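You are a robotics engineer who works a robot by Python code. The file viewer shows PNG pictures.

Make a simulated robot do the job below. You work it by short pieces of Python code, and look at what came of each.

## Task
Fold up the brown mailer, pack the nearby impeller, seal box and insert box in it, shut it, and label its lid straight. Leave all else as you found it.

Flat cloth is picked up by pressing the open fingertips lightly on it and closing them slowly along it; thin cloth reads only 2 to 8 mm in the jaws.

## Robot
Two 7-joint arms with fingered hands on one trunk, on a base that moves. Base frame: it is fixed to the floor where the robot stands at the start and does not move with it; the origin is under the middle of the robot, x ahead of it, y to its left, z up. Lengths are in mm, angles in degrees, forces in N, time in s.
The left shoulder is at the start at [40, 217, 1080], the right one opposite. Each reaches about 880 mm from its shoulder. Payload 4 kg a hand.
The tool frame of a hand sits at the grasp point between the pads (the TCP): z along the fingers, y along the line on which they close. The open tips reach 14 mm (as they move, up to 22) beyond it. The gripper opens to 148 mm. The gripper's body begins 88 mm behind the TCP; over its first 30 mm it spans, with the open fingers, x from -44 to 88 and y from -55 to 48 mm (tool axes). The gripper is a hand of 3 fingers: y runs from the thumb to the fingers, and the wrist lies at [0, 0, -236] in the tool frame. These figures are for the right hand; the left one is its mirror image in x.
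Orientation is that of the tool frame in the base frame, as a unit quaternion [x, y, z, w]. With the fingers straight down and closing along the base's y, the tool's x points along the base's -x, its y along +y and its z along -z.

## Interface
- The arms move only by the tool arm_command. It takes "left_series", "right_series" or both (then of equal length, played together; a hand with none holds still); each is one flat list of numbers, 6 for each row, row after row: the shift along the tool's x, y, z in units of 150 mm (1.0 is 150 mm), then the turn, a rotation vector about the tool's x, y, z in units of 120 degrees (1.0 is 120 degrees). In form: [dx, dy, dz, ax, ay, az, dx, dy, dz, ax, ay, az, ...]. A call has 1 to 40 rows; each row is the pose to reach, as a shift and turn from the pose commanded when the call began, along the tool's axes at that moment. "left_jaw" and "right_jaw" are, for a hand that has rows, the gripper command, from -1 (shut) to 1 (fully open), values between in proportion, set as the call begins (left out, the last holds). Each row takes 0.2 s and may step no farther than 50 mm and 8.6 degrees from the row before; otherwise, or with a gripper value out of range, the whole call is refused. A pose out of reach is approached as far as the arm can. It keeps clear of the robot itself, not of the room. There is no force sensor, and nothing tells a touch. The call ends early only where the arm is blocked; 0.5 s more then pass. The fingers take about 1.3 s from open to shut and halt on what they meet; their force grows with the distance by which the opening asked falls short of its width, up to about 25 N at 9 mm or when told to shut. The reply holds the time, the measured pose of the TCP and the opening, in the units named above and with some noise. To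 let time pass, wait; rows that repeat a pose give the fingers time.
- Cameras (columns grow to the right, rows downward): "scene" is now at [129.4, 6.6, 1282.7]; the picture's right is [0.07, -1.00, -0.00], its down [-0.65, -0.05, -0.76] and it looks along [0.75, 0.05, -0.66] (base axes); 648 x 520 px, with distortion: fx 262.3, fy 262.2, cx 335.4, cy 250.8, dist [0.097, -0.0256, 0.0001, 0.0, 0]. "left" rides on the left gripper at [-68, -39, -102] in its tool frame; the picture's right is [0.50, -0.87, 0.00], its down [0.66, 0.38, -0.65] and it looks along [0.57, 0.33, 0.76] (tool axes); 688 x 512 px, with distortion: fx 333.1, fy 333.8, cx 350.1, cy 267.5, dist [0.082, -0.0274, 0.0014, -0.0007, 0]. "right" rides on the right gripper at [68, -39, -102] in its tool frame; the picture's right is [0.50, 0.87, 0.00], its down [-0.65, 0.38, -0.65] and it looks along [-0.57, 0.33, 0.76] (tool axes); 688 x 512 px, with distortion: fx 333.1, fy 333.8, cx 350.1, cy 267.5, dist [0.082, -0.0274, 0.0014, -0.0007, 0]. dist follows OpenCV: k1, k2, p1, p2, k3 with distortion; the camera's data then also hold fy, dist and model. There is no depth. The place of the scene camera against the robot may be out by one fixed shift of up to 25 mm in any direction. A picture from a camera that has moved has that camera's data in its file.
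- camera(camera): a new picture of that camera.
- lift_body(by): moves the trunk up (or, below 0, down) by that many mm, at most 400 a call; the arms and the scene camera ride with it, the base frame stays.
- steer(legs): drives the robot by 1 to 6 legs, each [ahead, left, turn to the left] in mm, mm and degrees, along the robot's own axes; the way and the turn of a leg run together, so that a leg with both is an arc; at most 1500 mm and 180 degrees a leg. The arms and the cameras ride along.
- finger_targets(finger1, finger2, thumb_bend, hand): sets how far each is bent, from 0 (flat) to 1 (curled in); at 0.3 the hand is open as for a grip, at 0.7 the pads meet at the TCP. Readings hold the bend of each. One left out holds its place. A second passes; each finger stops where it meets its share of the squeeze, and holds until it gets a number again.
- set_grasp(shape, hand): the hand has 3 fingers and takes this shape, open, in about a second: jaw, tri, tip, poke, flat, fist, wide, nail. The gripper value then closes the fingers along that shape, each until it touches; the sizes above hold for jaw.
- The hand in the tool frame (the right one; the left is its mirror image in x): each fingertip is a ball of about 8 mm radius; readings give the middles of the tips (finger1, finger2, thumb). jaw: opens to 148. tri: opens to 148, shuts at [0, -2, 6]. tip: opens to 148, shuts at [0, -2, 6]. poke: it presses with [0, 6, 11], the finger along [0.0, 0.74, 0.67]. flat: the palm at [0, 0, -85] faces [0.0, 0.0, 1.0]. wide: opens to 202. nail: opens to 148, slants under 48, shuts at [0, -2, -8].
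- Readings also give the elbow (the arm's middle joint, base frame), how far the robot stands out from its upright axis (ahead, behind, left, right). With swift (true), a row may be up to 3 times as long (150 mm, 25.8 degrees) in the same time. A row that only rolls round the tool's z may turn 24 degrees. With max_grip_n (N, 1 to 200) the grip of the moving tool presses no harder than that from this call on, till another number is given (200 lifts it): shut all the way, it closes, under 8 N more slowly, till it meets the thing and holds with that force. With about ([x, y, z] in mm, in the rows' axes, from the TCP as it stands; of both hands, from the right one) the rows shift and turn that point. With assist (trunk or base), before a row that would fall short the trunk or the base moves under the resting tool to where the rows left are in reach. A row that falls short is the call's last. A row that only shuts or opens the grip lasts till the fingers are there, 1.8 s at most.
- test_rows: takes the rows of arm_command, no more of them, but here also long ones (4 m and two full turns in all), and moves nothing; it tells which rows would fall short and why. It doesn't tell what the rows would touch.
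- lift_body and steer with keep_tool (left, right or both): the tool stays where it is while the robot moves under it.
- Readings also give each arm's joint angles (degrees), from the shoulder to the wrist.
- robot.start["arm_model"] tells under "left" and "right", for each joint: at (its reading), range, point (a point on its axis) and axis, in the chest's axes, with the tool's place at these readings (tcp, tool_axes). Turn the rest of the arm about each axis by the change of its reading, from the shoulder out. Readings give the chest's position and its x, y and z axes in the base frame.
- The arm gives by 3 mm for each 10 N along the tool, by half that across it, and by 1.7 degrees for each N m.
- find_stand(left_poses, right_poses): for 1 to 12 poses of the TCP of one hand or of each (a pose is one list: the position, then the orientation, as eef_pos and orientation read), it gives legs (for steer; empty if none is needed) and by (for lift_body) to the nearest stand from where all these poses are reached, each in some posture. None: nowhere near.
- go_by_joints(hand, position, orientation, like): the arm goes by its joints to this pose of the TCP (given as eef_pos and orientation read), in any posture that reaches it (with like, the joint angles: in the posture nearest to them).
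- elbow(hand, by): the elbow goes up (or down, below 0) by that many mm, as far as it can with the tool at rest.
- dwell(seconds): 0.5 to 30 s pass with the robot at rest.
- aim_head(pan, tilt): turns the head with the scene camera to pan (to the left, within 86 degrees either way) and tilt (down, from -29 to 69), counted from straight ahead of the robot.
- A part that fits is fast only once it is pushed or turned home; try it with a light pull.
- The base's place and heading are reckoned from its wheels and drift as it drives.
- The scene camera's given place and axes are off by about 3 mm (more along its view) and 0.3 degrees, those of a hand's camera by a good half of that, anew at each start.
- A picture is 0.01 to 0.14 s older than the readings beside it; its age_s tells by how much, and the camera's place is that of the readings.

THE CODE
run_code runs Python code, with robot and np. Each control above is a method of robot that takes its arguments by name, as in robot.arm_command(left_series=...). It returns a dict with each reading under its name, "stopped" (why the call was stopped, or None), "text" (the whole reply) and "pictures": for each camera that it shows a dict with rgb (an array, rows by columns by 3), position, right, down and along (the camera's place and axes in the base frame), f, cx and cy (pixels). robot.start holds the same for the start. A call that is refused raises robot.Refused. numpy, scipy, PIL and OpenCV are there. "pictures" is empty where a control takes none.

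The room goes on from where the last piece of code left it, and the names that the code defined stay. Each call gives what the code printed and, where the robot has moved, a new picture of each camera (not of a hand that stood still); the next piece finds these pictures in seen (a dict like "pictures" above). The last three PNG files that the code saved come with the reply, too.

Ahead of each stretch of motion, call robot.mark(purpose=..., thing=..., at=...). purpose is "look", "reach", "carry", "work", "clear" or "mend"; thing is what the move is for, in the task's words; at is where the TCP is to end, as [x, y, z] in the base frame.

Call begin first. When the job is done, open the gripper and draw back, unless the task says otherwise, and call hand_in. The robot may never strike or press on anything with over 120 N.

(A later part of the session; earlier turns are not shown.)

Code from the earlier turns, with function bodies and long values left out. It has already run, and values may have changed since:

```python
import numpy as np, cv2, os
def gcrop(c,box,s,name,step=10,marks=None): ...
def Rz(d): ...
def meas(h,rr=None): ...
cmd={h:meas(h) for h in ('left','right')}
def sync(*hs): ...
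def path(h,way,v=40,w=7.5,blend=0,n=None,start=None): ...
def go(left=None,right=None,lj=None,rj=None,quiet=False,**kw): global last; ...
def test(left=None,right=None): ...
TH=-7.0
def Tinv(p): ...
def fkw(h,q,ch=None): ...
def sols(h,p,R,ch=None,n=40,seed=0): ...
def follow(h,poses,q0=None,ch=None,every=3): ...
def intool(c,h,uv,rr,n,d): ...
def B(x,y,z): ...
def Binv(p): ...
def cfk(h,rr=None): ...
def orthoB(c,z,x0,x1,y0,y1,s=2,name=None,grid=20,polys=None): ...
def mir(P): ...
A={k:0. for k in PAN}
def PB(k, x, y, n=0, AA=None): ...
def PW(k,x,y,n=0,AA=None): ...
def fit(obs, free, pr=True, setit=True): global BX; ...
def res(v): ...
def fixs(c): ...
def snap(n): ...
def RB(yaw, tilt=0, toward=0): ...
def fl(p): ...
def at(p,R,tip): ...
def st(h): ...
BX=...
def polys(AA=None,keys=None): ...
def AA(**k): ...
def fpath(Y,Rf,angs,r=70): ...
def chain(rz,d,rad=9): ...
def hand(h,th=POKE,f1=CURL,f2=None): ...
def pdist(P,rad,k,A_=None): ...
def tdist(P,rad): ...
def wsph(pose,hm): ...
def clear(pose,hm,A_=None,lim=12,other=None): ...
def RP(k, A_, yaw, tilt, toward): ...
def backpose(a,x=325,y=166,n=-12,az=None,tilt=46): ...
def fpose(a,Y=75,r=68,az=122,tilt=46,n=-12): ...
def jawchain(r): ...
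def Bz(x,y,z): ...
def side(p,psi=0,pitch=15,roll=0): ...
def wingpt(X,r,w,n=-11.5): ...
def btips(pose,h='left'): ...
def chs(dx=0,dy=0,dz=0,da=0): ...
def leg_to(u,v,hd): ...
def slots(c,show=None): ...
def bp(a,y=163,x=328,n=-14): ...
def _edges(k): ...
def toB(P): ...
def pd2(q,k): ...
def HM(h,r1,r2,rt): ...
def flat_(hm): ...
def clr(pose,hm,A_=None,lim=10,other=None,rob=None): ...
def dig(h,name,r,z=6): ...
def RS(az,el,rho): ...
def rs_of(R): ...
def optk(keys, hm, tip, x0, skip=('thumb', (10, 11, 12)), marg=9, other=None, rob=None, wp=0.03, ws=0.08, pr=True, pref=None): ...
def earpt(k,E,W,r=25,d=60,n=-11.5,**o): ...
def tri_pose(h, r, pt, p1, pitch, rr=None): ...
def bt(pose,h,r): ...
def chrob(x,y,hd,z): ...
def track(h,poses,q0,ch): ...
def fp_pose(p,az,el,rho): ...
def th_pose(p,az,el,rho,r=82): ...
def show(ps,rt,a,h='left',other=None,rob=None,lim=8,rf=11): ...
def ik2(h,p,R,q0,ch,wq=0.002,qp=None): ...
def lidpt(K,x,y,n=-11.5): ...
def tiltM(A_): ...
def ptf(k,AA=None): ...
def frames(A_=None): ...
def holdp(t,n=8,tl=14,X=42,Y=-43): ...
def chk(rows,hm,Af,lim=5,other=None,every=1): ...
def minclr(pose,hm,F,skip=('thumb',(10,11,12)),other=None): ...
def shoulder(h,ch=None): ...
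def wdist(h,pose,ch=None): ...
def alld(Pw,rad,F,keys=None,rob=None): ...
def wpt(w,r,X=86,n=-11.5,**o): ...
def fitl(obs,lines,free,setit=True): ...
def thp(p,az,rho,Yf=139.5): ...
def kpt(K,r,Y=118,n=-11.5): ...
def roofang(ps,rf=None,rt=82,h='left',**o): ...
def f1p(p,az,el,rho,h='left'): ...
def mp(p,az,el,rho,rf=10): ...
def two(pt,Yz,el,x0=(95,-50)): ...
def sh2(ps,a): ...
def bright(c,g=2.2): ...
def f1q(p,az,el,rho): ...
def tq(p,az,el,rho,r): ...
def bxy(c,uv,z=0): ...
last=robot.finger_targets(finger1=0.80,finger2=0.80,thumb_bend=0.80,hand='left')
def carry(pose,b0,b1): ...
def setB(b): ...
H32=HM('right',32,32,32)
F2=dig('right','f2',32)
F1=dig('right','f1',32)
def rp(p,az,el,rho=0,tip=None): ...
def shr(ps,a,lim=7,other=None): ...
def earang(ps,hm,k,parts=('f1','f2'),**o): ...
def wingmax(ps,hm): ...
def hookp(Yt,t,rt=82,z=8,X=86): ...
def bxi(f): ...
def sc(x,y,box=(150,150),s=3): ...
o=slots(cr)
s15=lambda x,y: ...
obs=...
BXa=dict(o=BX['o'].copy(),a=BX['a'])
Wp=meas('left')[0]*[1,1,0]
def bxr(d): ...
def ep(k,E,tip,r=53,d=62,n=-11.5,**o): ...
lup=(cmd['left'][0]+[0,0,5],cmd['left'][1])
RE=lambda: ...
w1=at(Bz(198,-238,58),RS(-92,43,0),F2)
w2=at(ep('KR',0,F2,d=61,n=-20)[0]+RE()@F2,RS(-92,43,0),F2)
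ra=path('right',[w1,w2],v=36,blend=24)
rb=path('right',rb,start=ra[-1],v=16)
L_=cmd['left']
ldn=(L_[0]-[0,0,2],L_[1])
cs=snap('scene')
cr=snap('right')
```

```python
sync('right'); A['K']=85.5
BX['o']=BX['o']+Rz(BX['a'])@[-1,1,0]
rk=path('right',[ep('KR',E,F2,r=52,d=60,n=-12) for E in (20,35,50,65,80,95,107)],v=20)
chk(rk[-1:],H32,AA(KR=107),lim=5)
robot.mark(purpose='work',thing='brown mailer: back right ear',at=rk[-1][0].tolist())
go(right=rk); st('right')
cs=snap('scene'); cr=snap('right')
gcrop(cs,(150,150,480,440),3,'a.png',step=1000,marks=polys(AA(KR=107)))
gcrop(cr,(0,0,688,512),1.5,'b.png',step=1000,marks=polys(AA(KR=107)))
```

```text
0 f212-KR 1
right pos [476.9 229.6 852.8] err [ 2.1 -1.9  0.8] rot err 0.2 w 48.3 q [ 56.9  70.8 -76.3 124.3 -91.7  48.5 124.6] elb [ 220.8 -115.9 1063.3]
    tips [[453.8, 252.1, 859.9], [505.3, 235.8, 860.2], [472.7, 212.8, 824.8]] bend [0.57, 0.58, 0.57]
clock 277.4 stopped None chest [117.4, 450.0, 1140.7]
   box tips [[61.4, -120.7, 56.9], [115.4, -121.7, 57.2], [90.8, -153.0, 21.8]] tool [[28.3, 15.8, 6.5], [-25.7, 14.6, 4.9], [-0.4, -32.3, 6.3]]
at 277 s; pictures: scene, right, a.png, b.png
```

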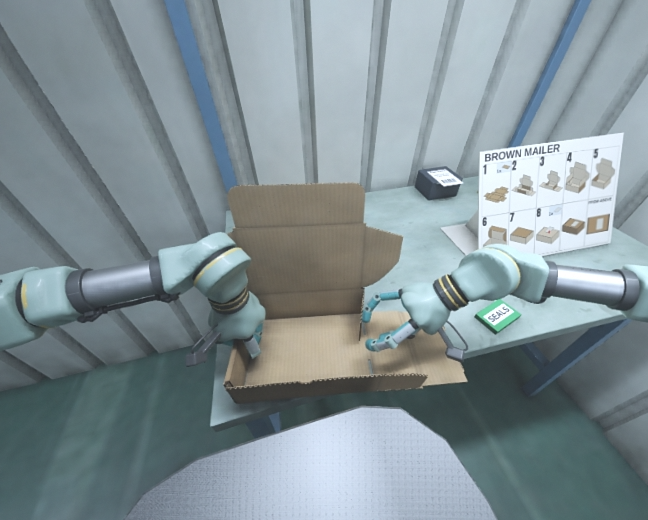

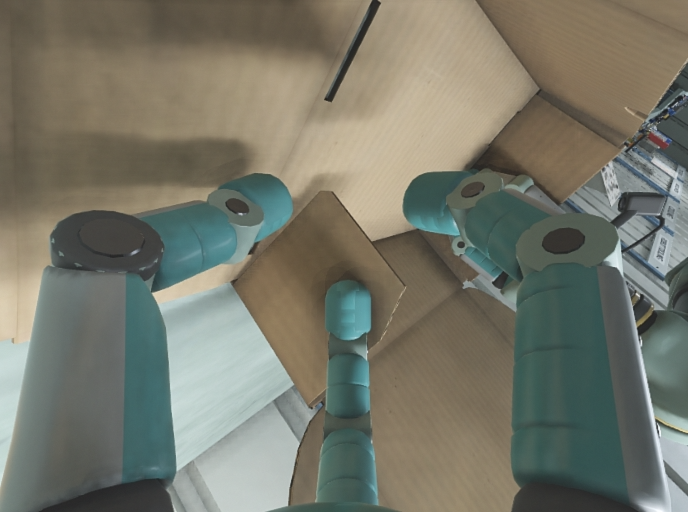

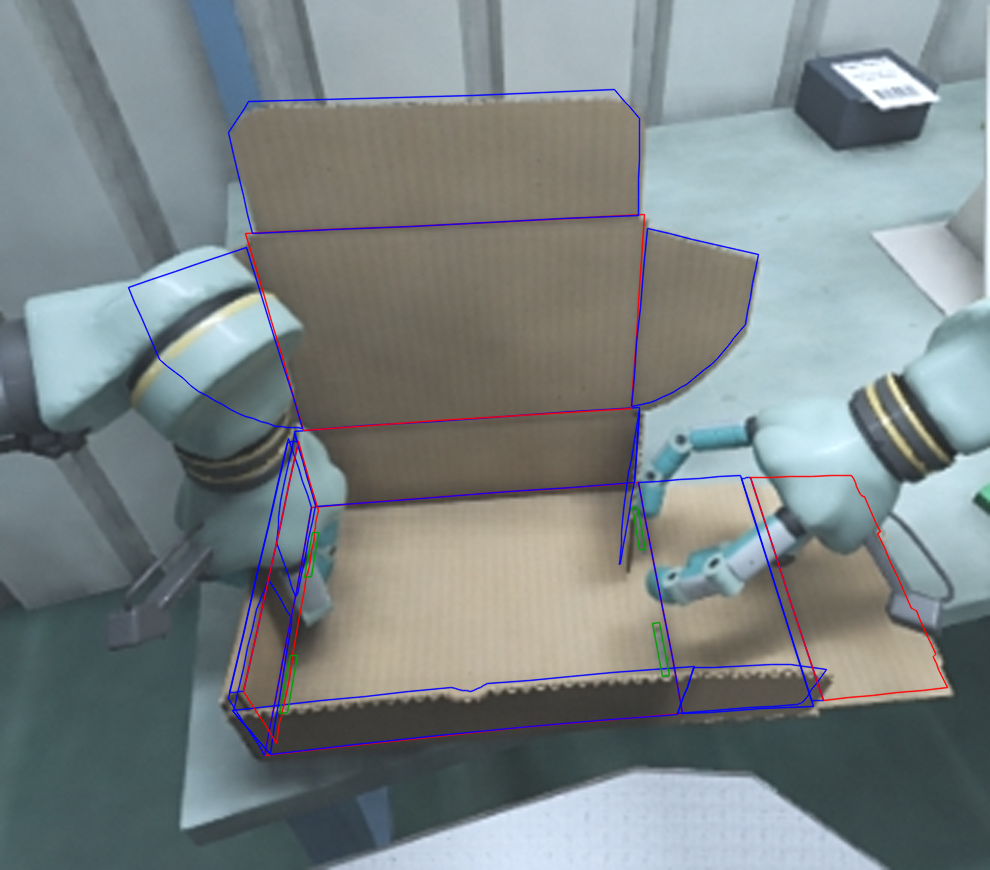

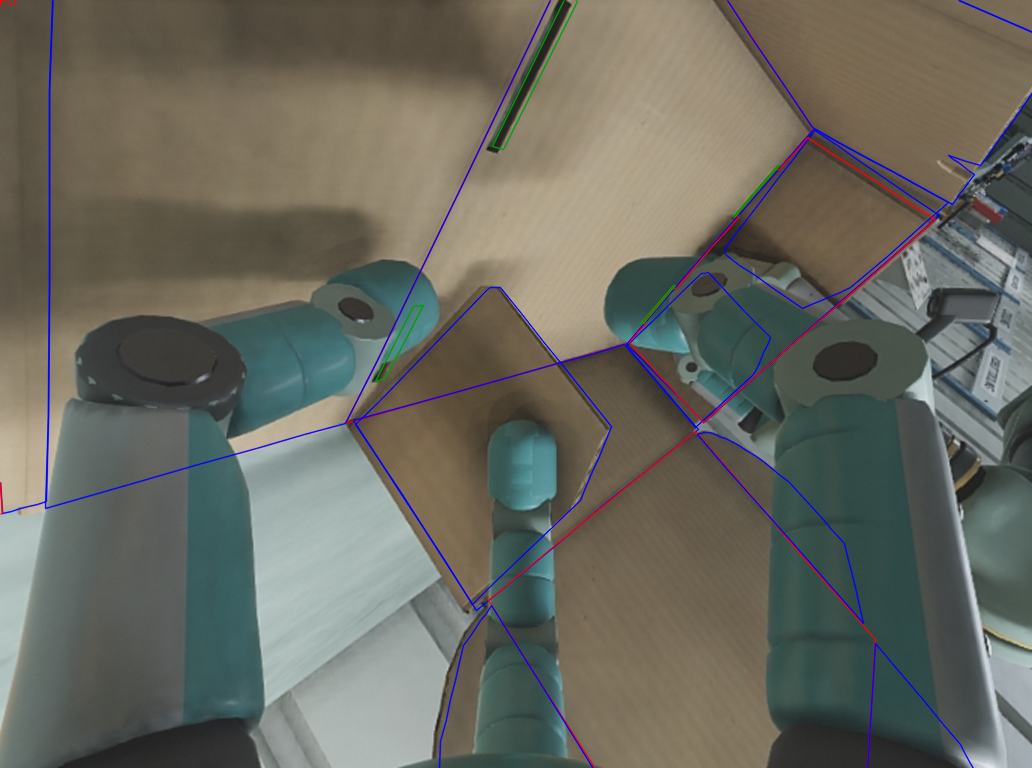

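```python
obs=[(cr,s15(492,151),'base',58,-121.75),(cr,s15(378,382),'base',149,-121.75),(cr,s15(347,423),'base',171.5,-126.5),(cr,s15(494,286),'KR',175,-202),(cr,s15(607,430),'KR',236.5,-203.6),(cr,s15(470,612),'K',256,-124.7,-3),(cr,s15(811,135),'base',0,119),
(cs,sc(953,692),'IR',5,-299.25),(cs,sc(853,476),'IR',166.5,-299.25)]
A['KR']=104.; fitl(obs,[],['x','y','a','K','KR'])
Es=[0,20,45,60,75,90,107]
kf=[earpt('FR',E,85,r=52,d=60,KR=56) for E in Es]
XF,PF=optk(kf,H32,F1,[(a,42,0) for a in (-90,-88,-80,-72,-65,-60,-58)],skip=('f1',(9,10,11,12)),marg=7,wp=0.05,ws=0.1)
for ps,(p,a) in zip(PF,kf): shr(ps,a)
print('with f2')
XF2,PF2=optk(kf,H32,F2,[(a,36,0) for a in (-125,-120,-110,-100,-90,-80,-70)],skip=('f2',(8,9,10,11,12)),marg=7,wp=0.05,ws=0.1)
q=follow('right',PF,every=1)
```

```text
o [431.  385.3   0. ] T [  -0. -164.] a -17.2 {'K': 85, 'KR': 107} res [1.5 0.7 0.6 1.  1.  1.4 3.6 3.  0.6] []
[ -16. -185.   51.] [-82.  43.   1.] f112-FR 1
[   5. -185.   53.] [-80.  43.   2.] f112-FR 0
[  30. -175.   55.] [-76.  44.   2.] f112-FR 0
[  41. -165.   56.] [-72.  44.   3.] f112-FR 0
[  50. -151.   57.] [-70.  44.  -0.] f112-FR 1
[  55. -136.   57.] [-71.  43.  -5.] f112-FR 1
[  56. -118.   57.] [-72.  43.  -9.] f112-FR 0
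[-82.  43.   1.] f1 [-16, -185, 51] f2 [39, -176, 52] th [17, -213, 16] | f112-FR 1
[-80.  43.   2.] f1 [5, -185, 53] f2 [59, -174, 54] th [39, -212, 18] | f112-FR 0
[-76.  44.   2.] f1 [30, -175, 55] f2 [83, -160, 56] th [66, -200, 21] | f112-FR 0, f28-KR 7
[-72.  44.   3.] f1 [41, -165, 56] f2 [93, -145, 58] th [80, -186, 23] | f112-FR 0, f27-KR 7
[-70.  44.  -0.] f1 [50, -151, 57] f2 [102, -132, 57] th [88, -173, 22] | f112-FR 1, f26-KR 7
[-71.  43.  -5.] f1 [55, -136, 57] f2 [108, -121, 54] th [89, -161, 21] | thumb10-KR 7, f112-FR 1, f25-KR 7
[-72.  43.  -9.] f1 [56, -118, 57] f2 [110, -107, 51] th [86, -145, 19] | thumb8-KR 7, f112-FR 0
with f2
[ -16. -185.   51.] [-126.   31.   16.] f14-trunk 19, f29-FR -2
[   5. -185.   53.] [-118.   35.    9.] f211-FR -0
[  30. -175.   55.] [-109.   38.    5.] f212-FR 0
[  41. -165.   56.] [-100.   37.    4.] f212-FR 0
[  50. -151.   57.] [-90.  37.   4.] f212-FR 1
[  55. -136.   57.] [-81.  37.   6.] f212-FR 1
[  56. -118.   57.] [-72.  38.   9.] f212-FR 0
0 [386.3 194.5 846.7] q [ 51.  83. -78. 130. -81.  48. 103.] e 0 0 elb [ 147. -132. 1100.] wr [ 359.   25. 1008.]
1 [407.1 188.9 848.7] q [ 53.  80. -76. 125. -79.  54.  98.] e 0 0 elb [ 164. -130. 1092.] wr [ 386.   19. 1011.]
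2 [434.7 192.9 851.2] q [ 56.  75. -75. 119. -80.  61.  94.] e 0 0 elb [ 196. -123. 1078.] wr [ 425.   23. 1014.]
3 [450.5 201.7 852.6] q [ 59.  70. -75. 115. -82.  67.  91.] e 0 0 elb [ 223. -115. 1069.] wr [ 454.   34. 1018.]
4 [462.5 211.8 852.3] q [ 60.  67. -76. 113. -82.  69.  92.] e 0 0 elb [ 241. -108. 1063.] wr [ 471.   43. 1016.]
5 [470.1 222.8 850.8] q [ 60.  65. -76. 113. -83.  67.  99.] e 0 0 elb [ 249. -104. 1058.] wr [ 476.   52. 1013.]
6 [474.6 238.2 849.5] q [ 59.  64. -76. 114. -83.  65. 107.] e 0 0 elb [ 256. -100. 1052.] wr [ 477.   65. 1009.]
at 277 s; pictures: none, as the robot has not moved
```

```python
A['KR']=57.
wa=[rp((121,-150,54),-88,43),rp((118,-196,56),-87,43),at(Bz(18,-226,54),RS(-85,43,0),F1),at(Bz(-26,-222,52),RS(-83,43,0),F1),at(Bz(-23,-186,52),RS(-82,43,1),F1)]
ra=path('right',wa,v=34,blend=22)
rf_=path('right',PF,start=ra[-1],v=20)
chk(ra[1:],H32,AA(KR=57),lim=7); t=test(right=ra+rf_)
if 'every row' in t['text']:
    last=robot.dwell(seconds=2.5)
    robot.mark(purpose='reach',thing='brown mailer: front right ear',at=ra[-1][0].tolist())
    go(right=ra,quiet=True); st('right')
    robot.mark(purpose='work',thing='brown mailer: front right ear',at=rf_[-1][0].tolist())
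    go(right=rf_); st('right')
    cs=snap('scene'); cr=snap('right')
    gcrop(cs,(150,150,480,440),3,'a.png',step=1000,marks=polys(AA(FR=107)))
    gcrop(cr,(0,0,688,512),1.5,'b.png',step=1000,marks=polys(AA(FR=107)))
```

```text
0 f212-KR 6
every row is in reach
right fingertips at the last pose, as now bent (base frame): [[450.0, 256.0, 860.0], [503.0, 250.0, 854.0], [471.0, 221.0, 822.0]]
   box tips [[-22.3, -185.4, 52.5], [33.0, -177.7, 53.3], [11.4, -213.5, 17.7]] tool [[28.3, 15.8, 6.5], [-27.6, 15.5, 6.0], [-0.4, -32.3, 6.3]]
right pos [476.2 238.3 850. ] err [1.6 0.1 0.5] rot err 0.4 w 48.0 q [ 59.7  64.4 -75.9 114.9 -83.2  64.3 107.5] elb [ 259.3 -103.4 1054.3]
    tips [[453.6, 253.5, 860.5], [505.5, 250.9, 854.2], [472.1, 221.2, 822.2]] bend [0.59, 0.57, 0.57]
clock 283.4 stopped None chest [118.1, 450.2, 1138.9]
   box tips [[60.6, -119.1, 57.5], [111.1, -106.2, 51.2], [87.9, -144.5, 19.2]] tool [[24.8, 14.8, 4.5], [-27.6, 15.5, 6.0], [-0.4, -32.3, 6.3]]
at 283 s; pictures: scene, right, a.png, b.png
```

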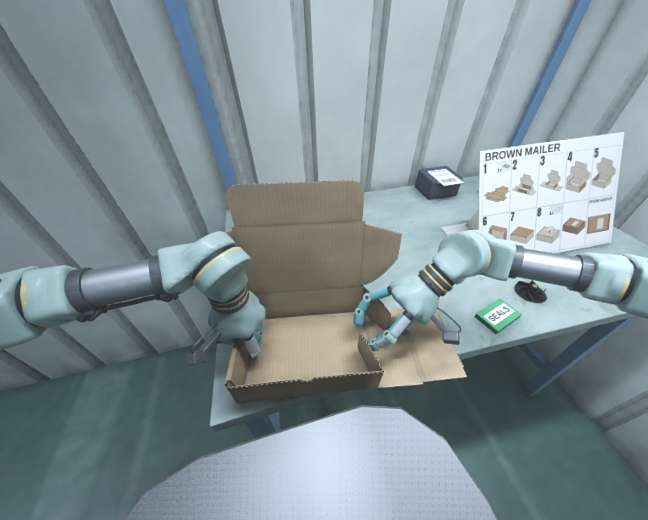

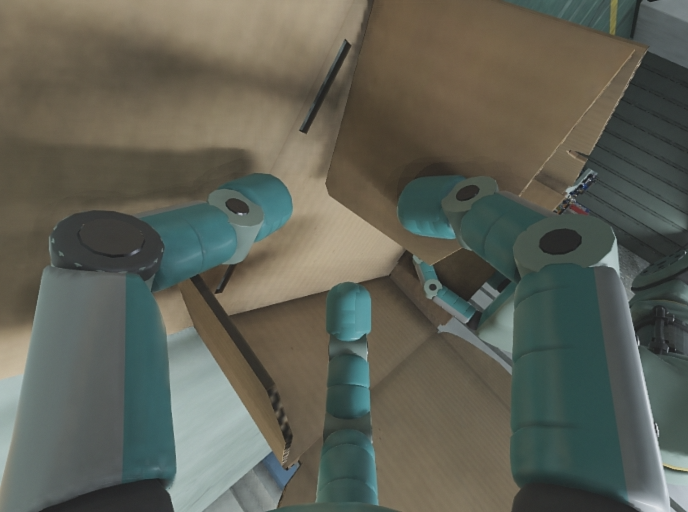

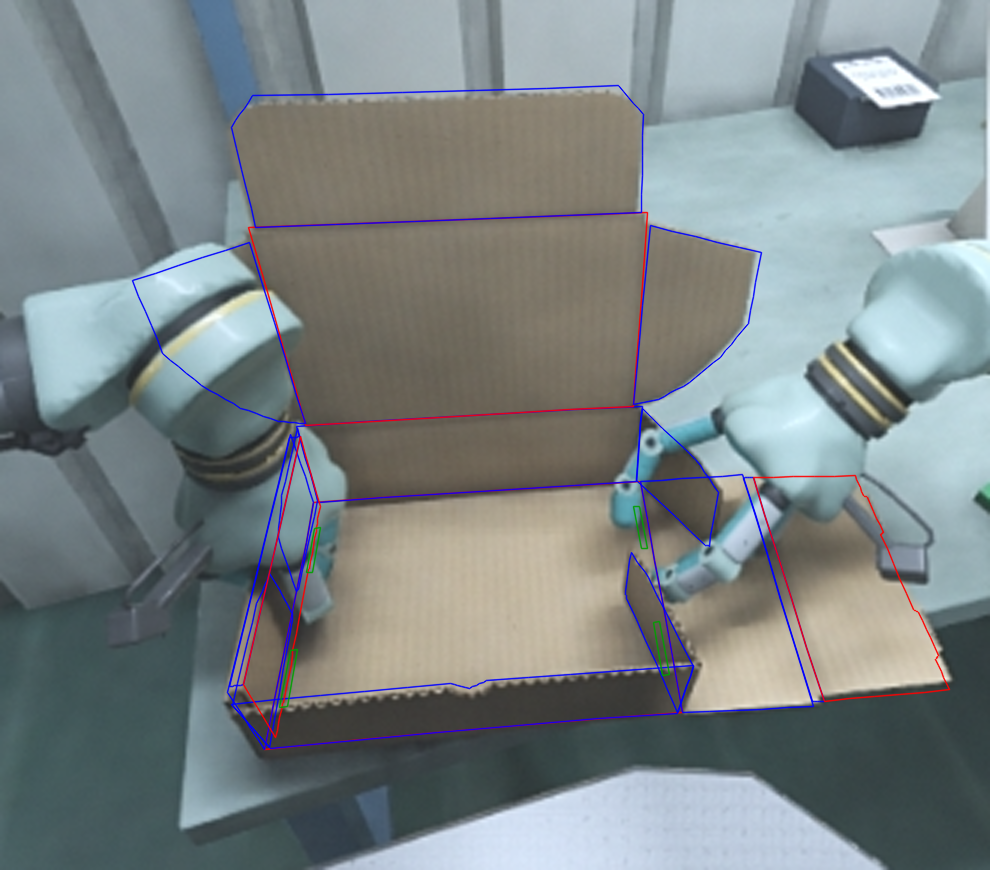

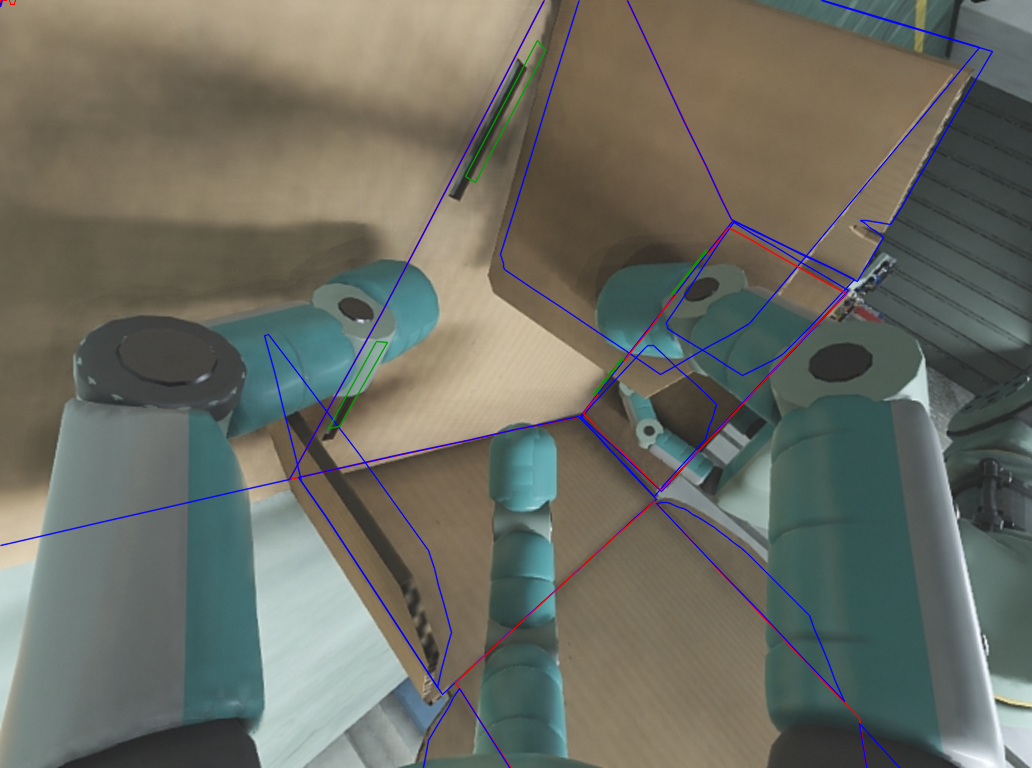

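```python
obs=[(cr,s15(455,197),'base',58,-121.75),(cr,s15(521,62),'base',23,-121.75),(cr,s15(328,438),'base',149,-121.75),(cr,s15(583,414),'base',171.5,119),(cr,s15(490,283),'FR',-3.5,-202,-3),(cr,s15(433,703),'K',256,-124.7,-3),(cr,s15(972,76),'F',-83,-124.7,-3),
(cs,sc(951,685),'IR',5,-299.25),(cr,s15(412,585),'KR',236.5,-203.6,-1.5)]
A['FR']=105.; fitl(obs,[],['x','y','a','K','KR','FR','F'])
A['FR']=55.
PRE=rp((16,-324,-20),-108,8)
wa=[at(Bz(52,-150,57),RS(-70,44,0),F1),at(Bz(40,-180,58),RS(-75,42,0),F1),rp((70,-240,72),-88,32),rp((26,-322,40),-104,14),PRE]
ra=path('right',wa,v=36,blend=30)
chk(ra[1:],H32,A,lim=7); t=test(right=ra); print(len(ra))
```

```text
o [431.7 383.    0. ] T [   0.9 -166.1] a -15.9 {'K': 84, 'KR': 57, 'FR': 108, 'F': 86} res [2.  2.1 1.5 4.5 3.7 0.8 2.  5.6 0.5] []
  0 f112-FR 5, f29-KR -2
  4 thumb11-IR 2
every row is in reach
right fingertips at the last pose, as now bent (base frame): [[315.0, 96.0, 781.0], [360.0, 67.0, 782.0], [333.0, 77.0, 735.0]]
9
at 283 s; pictures: scene
```

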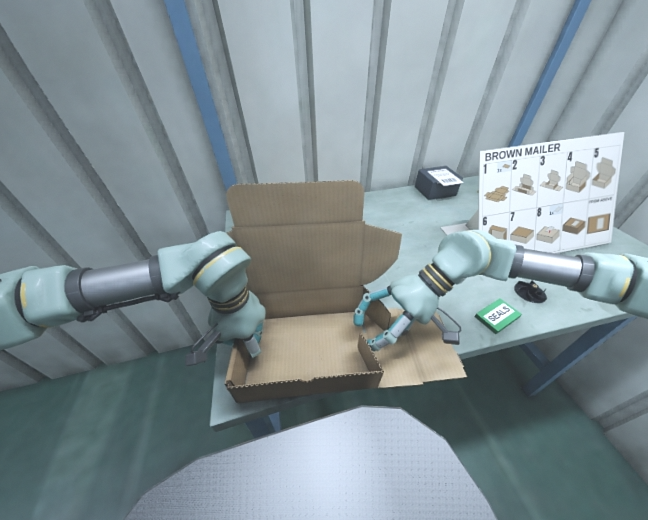

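```python
wa=[at(Bz(48,-146,61),RS(-69,44,0),F1),at(Bz(28,-176,70),RS(-72,42,0),F1),rp((58,-250,80),-88,30),rp((20,-326,48),-104,14),PRE]
ra=path('right',wa,v=34,blend=24)
chk(ra[1:],H32,A,lim=6); t=test(right=ra)
if 'every row' in t['text']:
    last=robot.dwell(seconds=2.8)
    L_=cmd['left']; lup=(L_[0]+[0,0,6],L_[1])
    robot.mark(purpose='reach',thing='brown mailer: right wing',at=ra[-1][0].tolist())
    go(right=ra,left=[L_]*(len(ra)-3)+[lup]); st('right')
    robot.mark(purpose='clear',thing='brown mailer: left wall',at=lup[0].tolist())
    last=robot.finger_targets(finger1=0.58,finger2=0.58,thumb_bend=0.58,hand='left'); st('left')
    cs=snap('scene'); cl=snap('left'); cr=snap('right')
    gcrop(cs,(150,150,500,440),3,'a.png',step=1000,marks=polys())
    gcrop(cl,(0,0,688,512),1.5,'b.png',step=1000,marks=polys())
```

```text
0 f112-FR -2
every row is in reach
right fingertips at the last pose, as now bent (base frame): [[315.0, 96.0, 781.0], [360.0, 67.0, 782.0], [333.0, 77.0, 735.0]]
left pos [563.  473.7 815.8] err [ 1.1 -2.2  0.3] rot err 0.7 w 5.7 q [  78.6   25.   -91.1  108.  -136.1  106.7  131. ] elb [ 526.7  751.6 1071.4]
    tips [[555.2, 467.3, 812.3], [566.5, 465.4, 811.0], [566.5, 485.5, 812.6]] bend [0.7, 0.7, 0.67]
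right pos [331.1  77.3 768.4] err [0.4 1.6 0.4] rot err 0.3 w 48.4 q [  27.1   82.7 -101.    93.5    5.9   77.5  -12.4] elb [ 119.5 -127.3 1067.5]
    tips [[312.6, 99.8, 783.8], [358.4, 68.5, 783.0], [332.5, 78.6, 735.5]] bend [0.57, 0.57, 0.57]
clock 288.8 stopped None chest [118.4, 449.7, 1138.9]
   box tips [[-36.9, -305.1, -19.2], [15.8, -322.6, -20.0], [-11.9, -319.9, -67.5]] tool [[27.9, 16.4, 6.1], [-27.6, 15.5, 6.0], [-0.4, -32.3, 6.3]]
   box tips [[75.9, 106.3, 8.3], [126.4, 107.4, 8.2], [99.4, 155.1, 6.3]] tool [[-25.1, 16.3, 4.0], [25.4, 16.2, 4.1], [-0.6, -32.0, 6.3]]
at 290 s; pictures: scene, right, left, a.png, b.png
```

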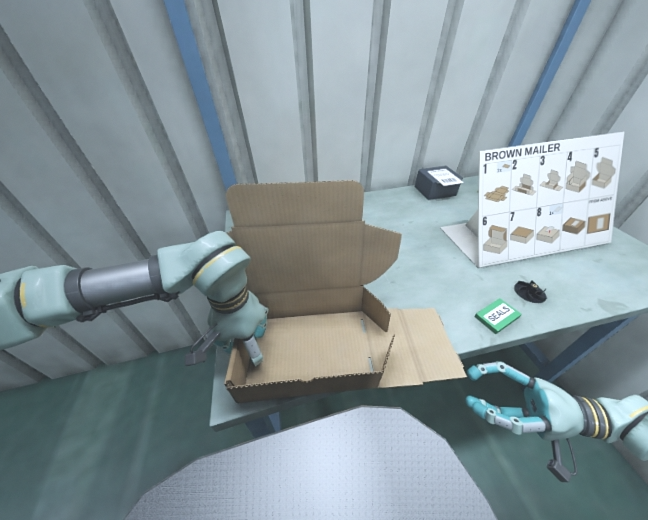

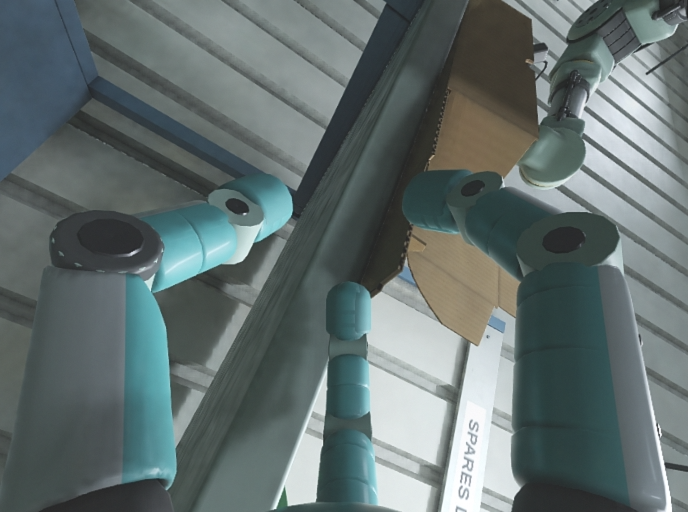

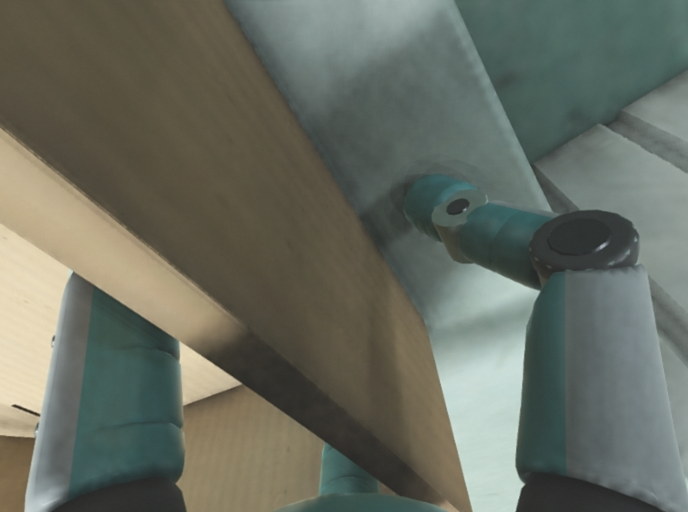

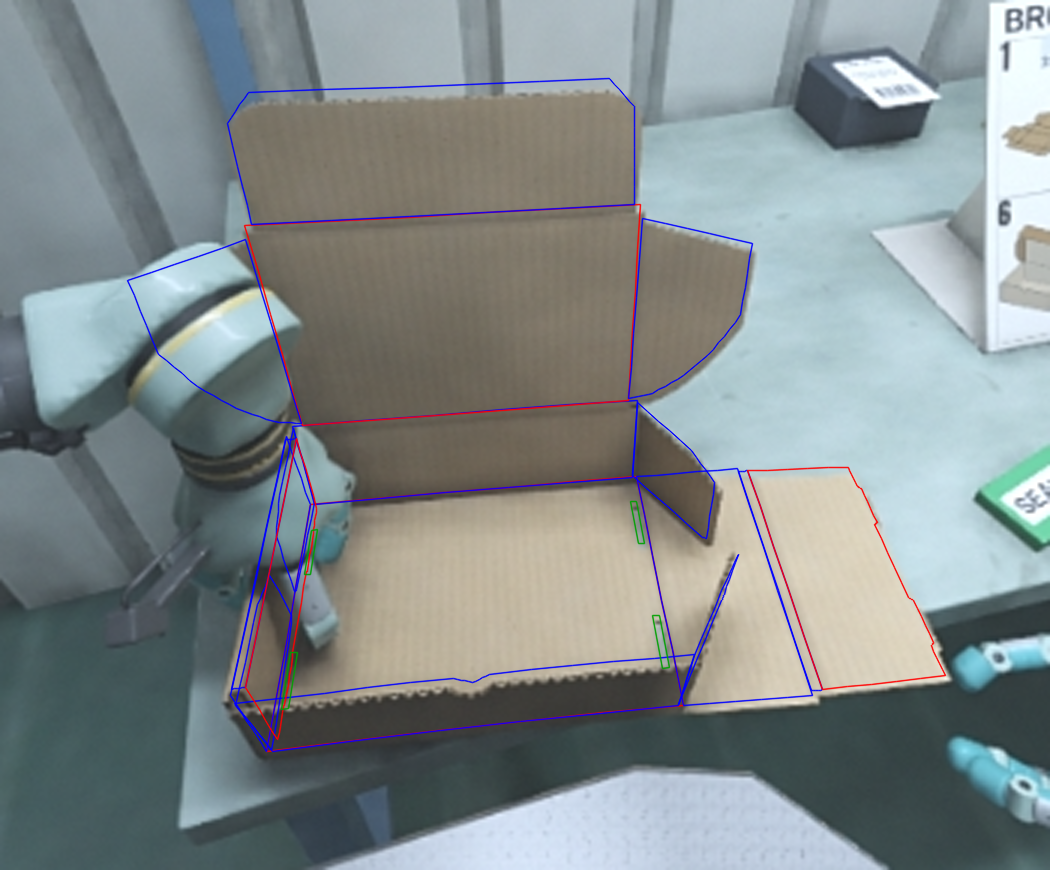

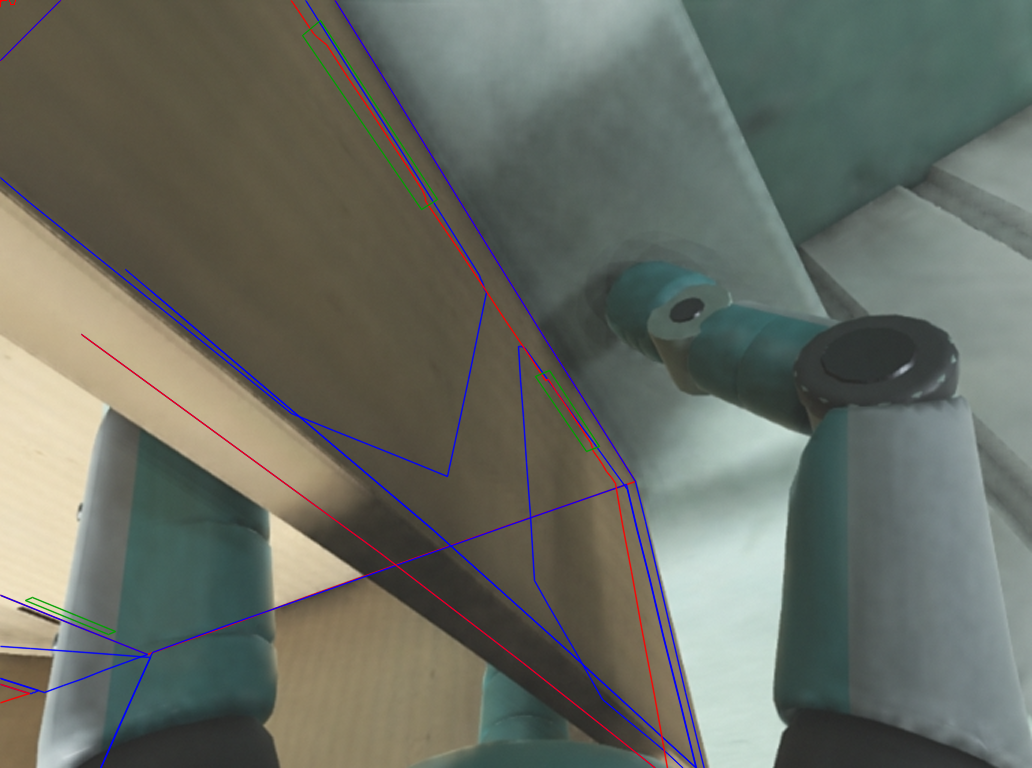

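```python
obs=[(cl,s15(636,484),'base',171.5,129.5,-2),(cl,s15(38,615),'base',131,-121.75),(cs,sc(952,681),'IR',5,-299.25),(cs,sc(852,474),'IR',166.5,-299.25),(cs,sc(818,704),'OR',-1,-211)]
lines=[(cl,s15(338,0),'base',(0,129.5,-2),(171,129.5,-2)),(cl,s15(540,330),'base',(0,129.5,-2),(171,129.5,-2)),(cl,s15(300,600),'base',(171.5,0),(171.5,100))]
fitl(obs,lines,['x','y','a'])
for z in (83,85,87):
    print(z,[bxy(cl,s15(*u),z)[:2].tolist() for u in [(0,188),(370,495),(690,760),(0,342),(300,545),(620,765)]])
gcrop(cl,(0,0,688,512),1.5,'b.png',step=1000,marks=polys(keys=['base','RL']))
gcrop(cr,(0,0,688,512),1.5,'c.png',step=1000,marks=polys(keys=['IR','OR','FR']))
st('left'); print(toB(cmd['left'][0]),toB(meas('left')[0]),rs_of(meas('left')[1]))
```

```text
o [429.  382.7   0. ] T [  -1.7 -166.7] a -16.6 {} res [3.5 6.5 2.8 2.3 0.6] [ 0.   0.5 -2.3]
83 [[27.7, 128.2], [61.5, 128.3], [160.0, 132.0], [34.1, 116.6], [64.5, 116.1], [156.6, 117.9]]
85 [[28.1, 130.2], [59.8, 130.3], [152.3, 133.7], [34.1, 119.3], [62.6, 118.8], [149.1, 120.6]]
87 [[28.4, 132.2], [58.0, 132.3], [144.6, 135.5], [34.0, 122.0], [60.7, 121.6], [141.6, 123.2]]
   box tips [[77.0, 108.3, 8.3], [127.4, 110.1, 8.2], [99.8, 157.4, 6.3]] tool [[-25.1, 16.3, 4.0], [25.4, 16.2, 4.1], [-0.6, -32.0, 6.3]]
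[100.6 127.3  12.5] [101.5 125.4  12.4] [ -99.1   89.6 -168.9]
at 290 s; pictures: b.png, c.png
```

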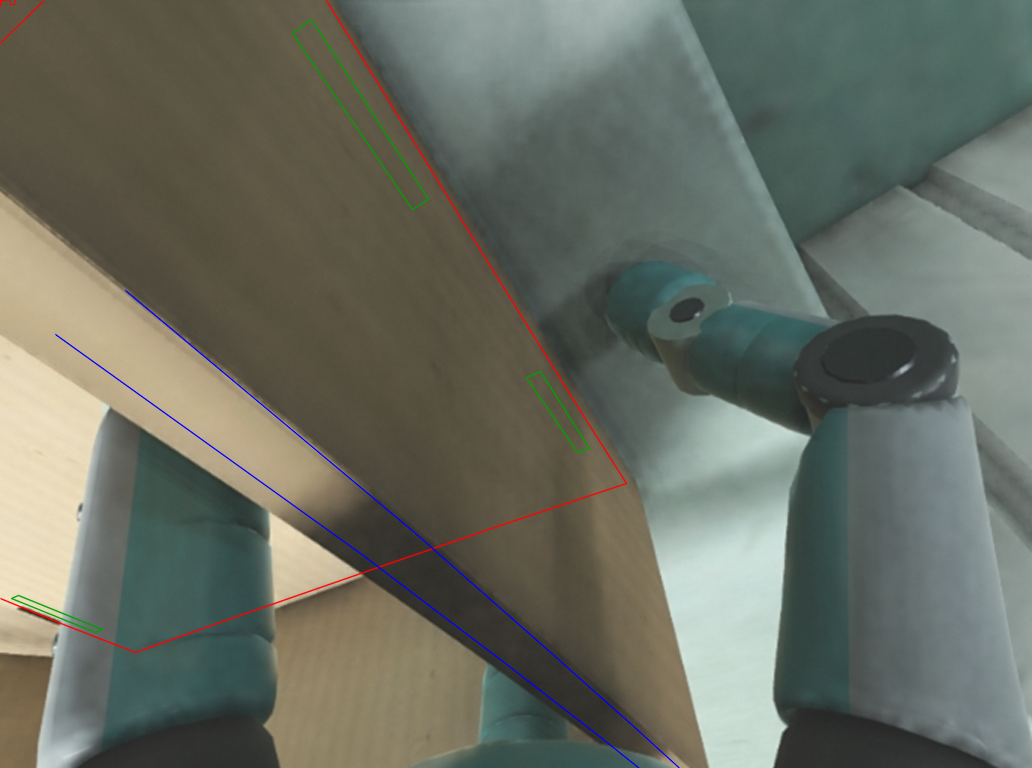

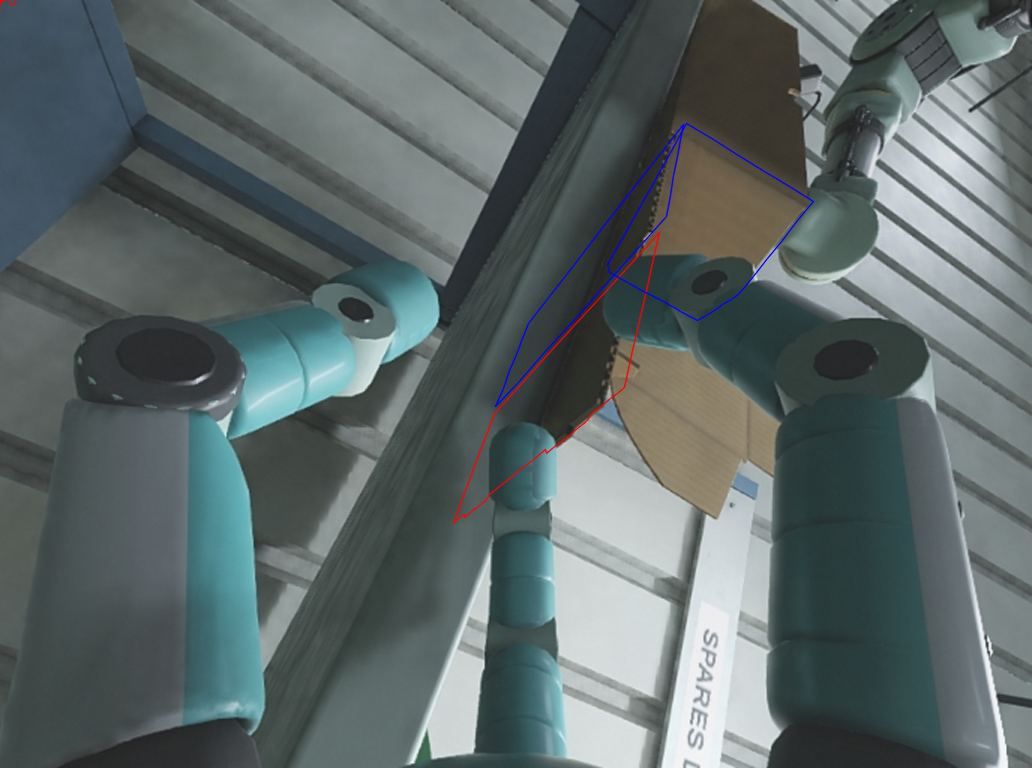

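```python
p,R=cmd['left']; dB=lambda x,y,z:Rz(BX['a'])@np.array([x,y,z],float)
up=[(p+dB(0,-3,20),R),(p+dB(0,-3,88),R),(p+dB(0,15.5,95),R),(p+dB(0,15.5,85),R)]
ra=path('left',up,v=30,blend=8); pr=path('left',[(p+dB(0,15.5,78),R)],start=ra[-1],v=4)
robot.mark(purpose='work',thing='brown mailer: left rim',at=pr[-1][0].tolist())
go(left=ra+pr+[pr[-1]]); st('left')
cl=snap('left'); gcrop(cl,(0,0,688,512),1.5,'b.png',step=1000,marks=polys(keys=['base','RL']))
```

```text
left pos [565.9 491.2 891.6] err [-0.4  0.5 -1.9] rot err 0.7 w 40.0 q [  86.7   27.8  -87.5  111.3 -129.7  112.9  128. ] elb [ 529.7  768.3 1123.1]
    tips [[534.6, 483.1, 885.3], [587.8, 468.3, 886.6], [573.5, 522.4, 885.7]] bend [0.57, 0.57, 0.57]
clock 292.9 stopped None chest [118.6, 449.5, 1138.6]
   box tips [[72.4, 126.4, 82.3], [127.6, 127.5, 83.6], [98.4, 175.2, 82.7]] tool [[-28.2, 15.9, 6.1], [27.0, 16.6, 4.8], [-0.6, -32.0, 6.3]]
at 293 s; pictures: scene, left, b.png
```

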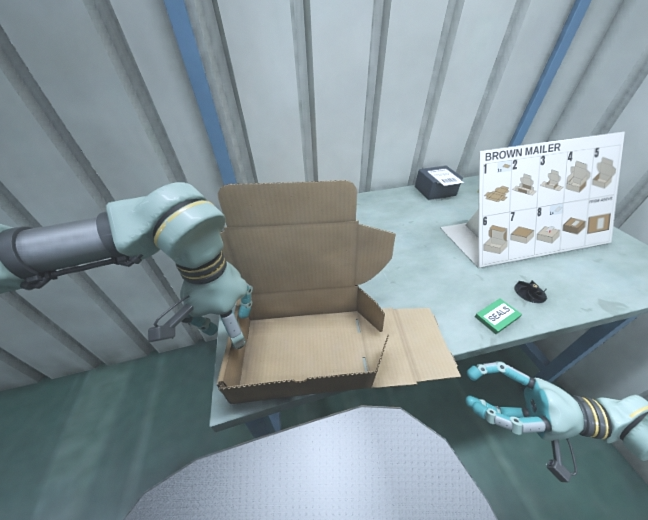

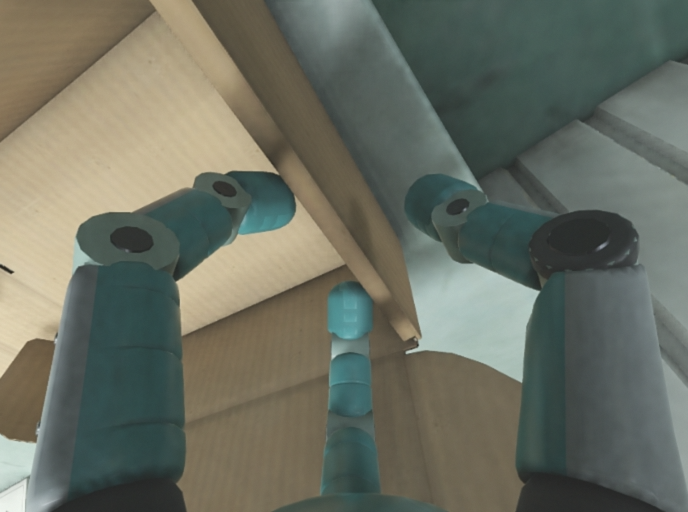

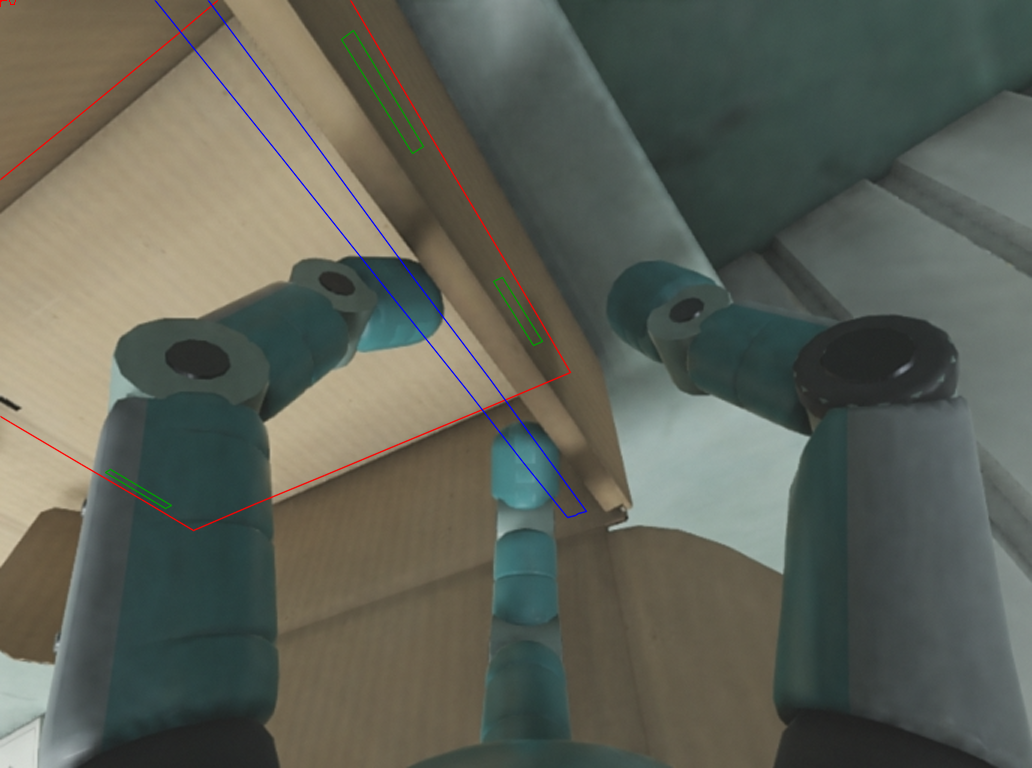

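```python
cs=snap('scene')
gcrop(cs,(150,150,500,440),3,'a.png',step=1000)
obs=[(cl,s15(602,368),'base',171.5,129.5,-2),(cl,s15(232,18),'base',0,119.5)]
lines=[(cl,s15(398,10),'base',(0,129.5,-2),(171,129.5,-2)),(cl,s15(530,250),'base',(0,129.5,-2),(171,129.5,-2)),(cl,s15(300,492),'base',(171.5,0),(171.5,100)),(cl,s15(5,210),'base',(0,0),(0,100)),(cl,s15(10,403),'base',(113,-121.75),(149,-121.75))]
obs+=[(cs,(459.7,377.3),'IR',5,-299.25),(cs,(428.7,308),'IR',166.5,-299.25)]
fitl(obs,lines,['x','y','a'])
for z in (83,85,87):
    print(z,[bxy(cl,s15(*u),z)[:2].tolist() for u in [(292,2),(440,230),(627,505),(222,2),(400,232),(603,508)]])
gcrop(cl,(0,0,688,512),1.5,'b.png',step=1000,marks=polys(keys=['base','RL']))
gcrop(cs,(150,150,500,440),3,'a.png',step=1000,marks=polys())
st('left'); print(toB(cmd['left'][0]),toB(meas('left')[0]))
```

```text
o [434.9 386.2   0. ] T [   3.7 -162.6] a -16.2 {} res [ 6.8 27.8  7.6  9. ] [ 3.8  3.6  0.4 -2.2  0.4]
83 [[15.9, 135.2], [58.4, 134.6], [169.6, 135.6], [10.6, 125.1], [54.6, 126.7], [167.1, 127.7]]
85 [[16.1, 135.9], [57.8, 135.3], [167.0, 136.3], [11.0, 125.9], [54.1, 127.5], [164.6, 128.5]]
87 [[16.4, 136.5], [57.3, 136.0], [164.4, 136.9], [11.3, 126.8], [53.6, 128.3], [162.1, 129.3]]
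   box tips [[68.7, 120.9, 82.3], [123.9, 121.4, 83.6], [95.2, 169.4, 82.7]] tool [[-28.2, 15.9, 6.1], [27.0, 16.6, 4.8], [-0.6, -32.0, 6.3]]
[ 97.1 137.   90.5] [ 96.6 137.3  88.6]
at 293 s; pictures: b.png, a.png
```

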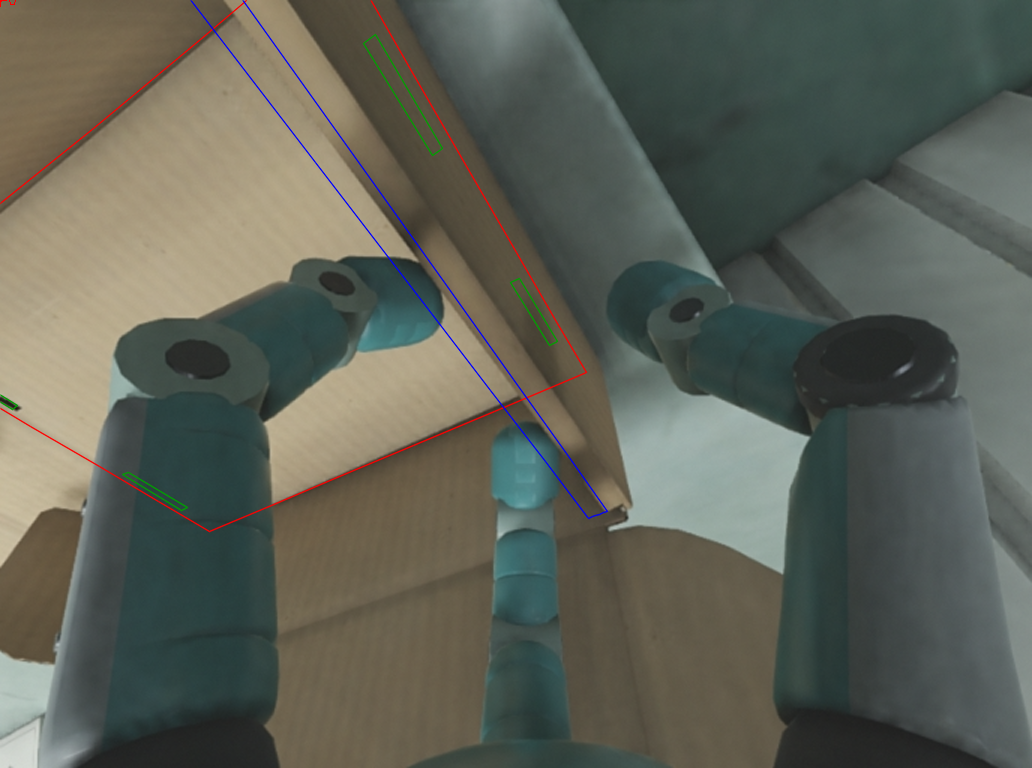

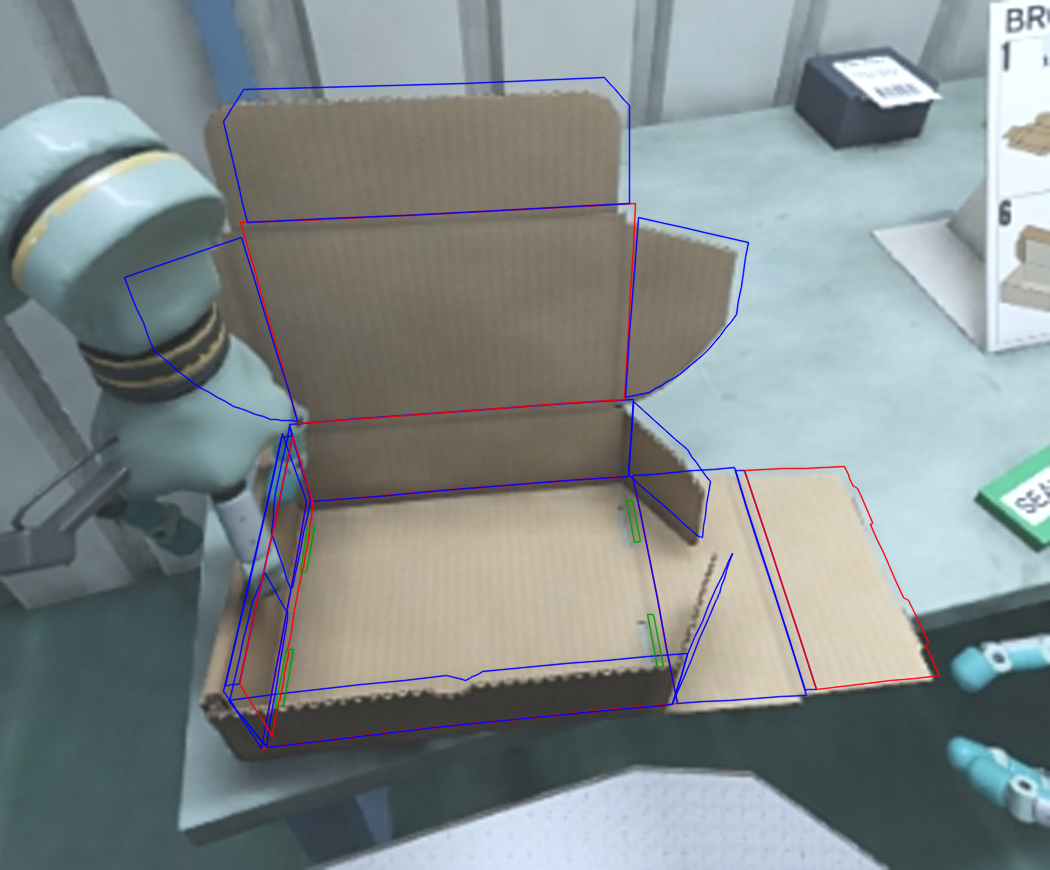

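```python
fitl([(cl,s15(602,368),'base',171.5,129.7,-2)],lines,['x','y','a'])
for z in (83,85,87):
    print(z,[bxy(cl,s15(*u),z)[:2].tolist() for u in [(292,2),(440,230),(627,505),(222,2),(400,232),(603,508)]])
gcrop(cl,(0,0,688,512),1.5,'b.png',step=1000,marks=polys(keys=['base','RL','K','KR','DL']))
gcrop(cs,(150,150,500,440),3,'a.png',step=1000,marks=polys())
st('left'); print(toB(cmd['left'][0]),toB(meas('left')[0]))
```

```text
o [437.8 389.7   0. ] T [   6.1 -158.7] a -16.2 {} res [2.1] [-0.3 -0.5  1.8 -0.4 -1.9]
83 [[14.1, 131.0], [56.6, 130.5], [167.8, 131.5], [8.9, 120.9], [52.8, 122.5], [165.4, 123.5]]
85 [[14.4, 131.7], [56.1, 131.1], [165.2, 132.1], [9.2, 121.8], [52.4, 123.3], [162.8, 124.3]]
87 [[14.6, 132.4], [55.5, 131.8], [162.6, 132.8], [9.5, 122.6], [51.9, 124.1], [160.3, 125.1]]
   box tips [[67.0, 116.7, 82.3], [122.2, 117.3, 83.6], [93.4, 165.2, 82.7]] tool [[-28.2, 15.9, 6.1], [27.0, 16.6, 4.8], [-0.6, -32.0, 6.3]]
[ 95.4 132.8  90.5] [ 94.8 133.2  88.6]
at 293 s; pictures: b.png, a.png
```

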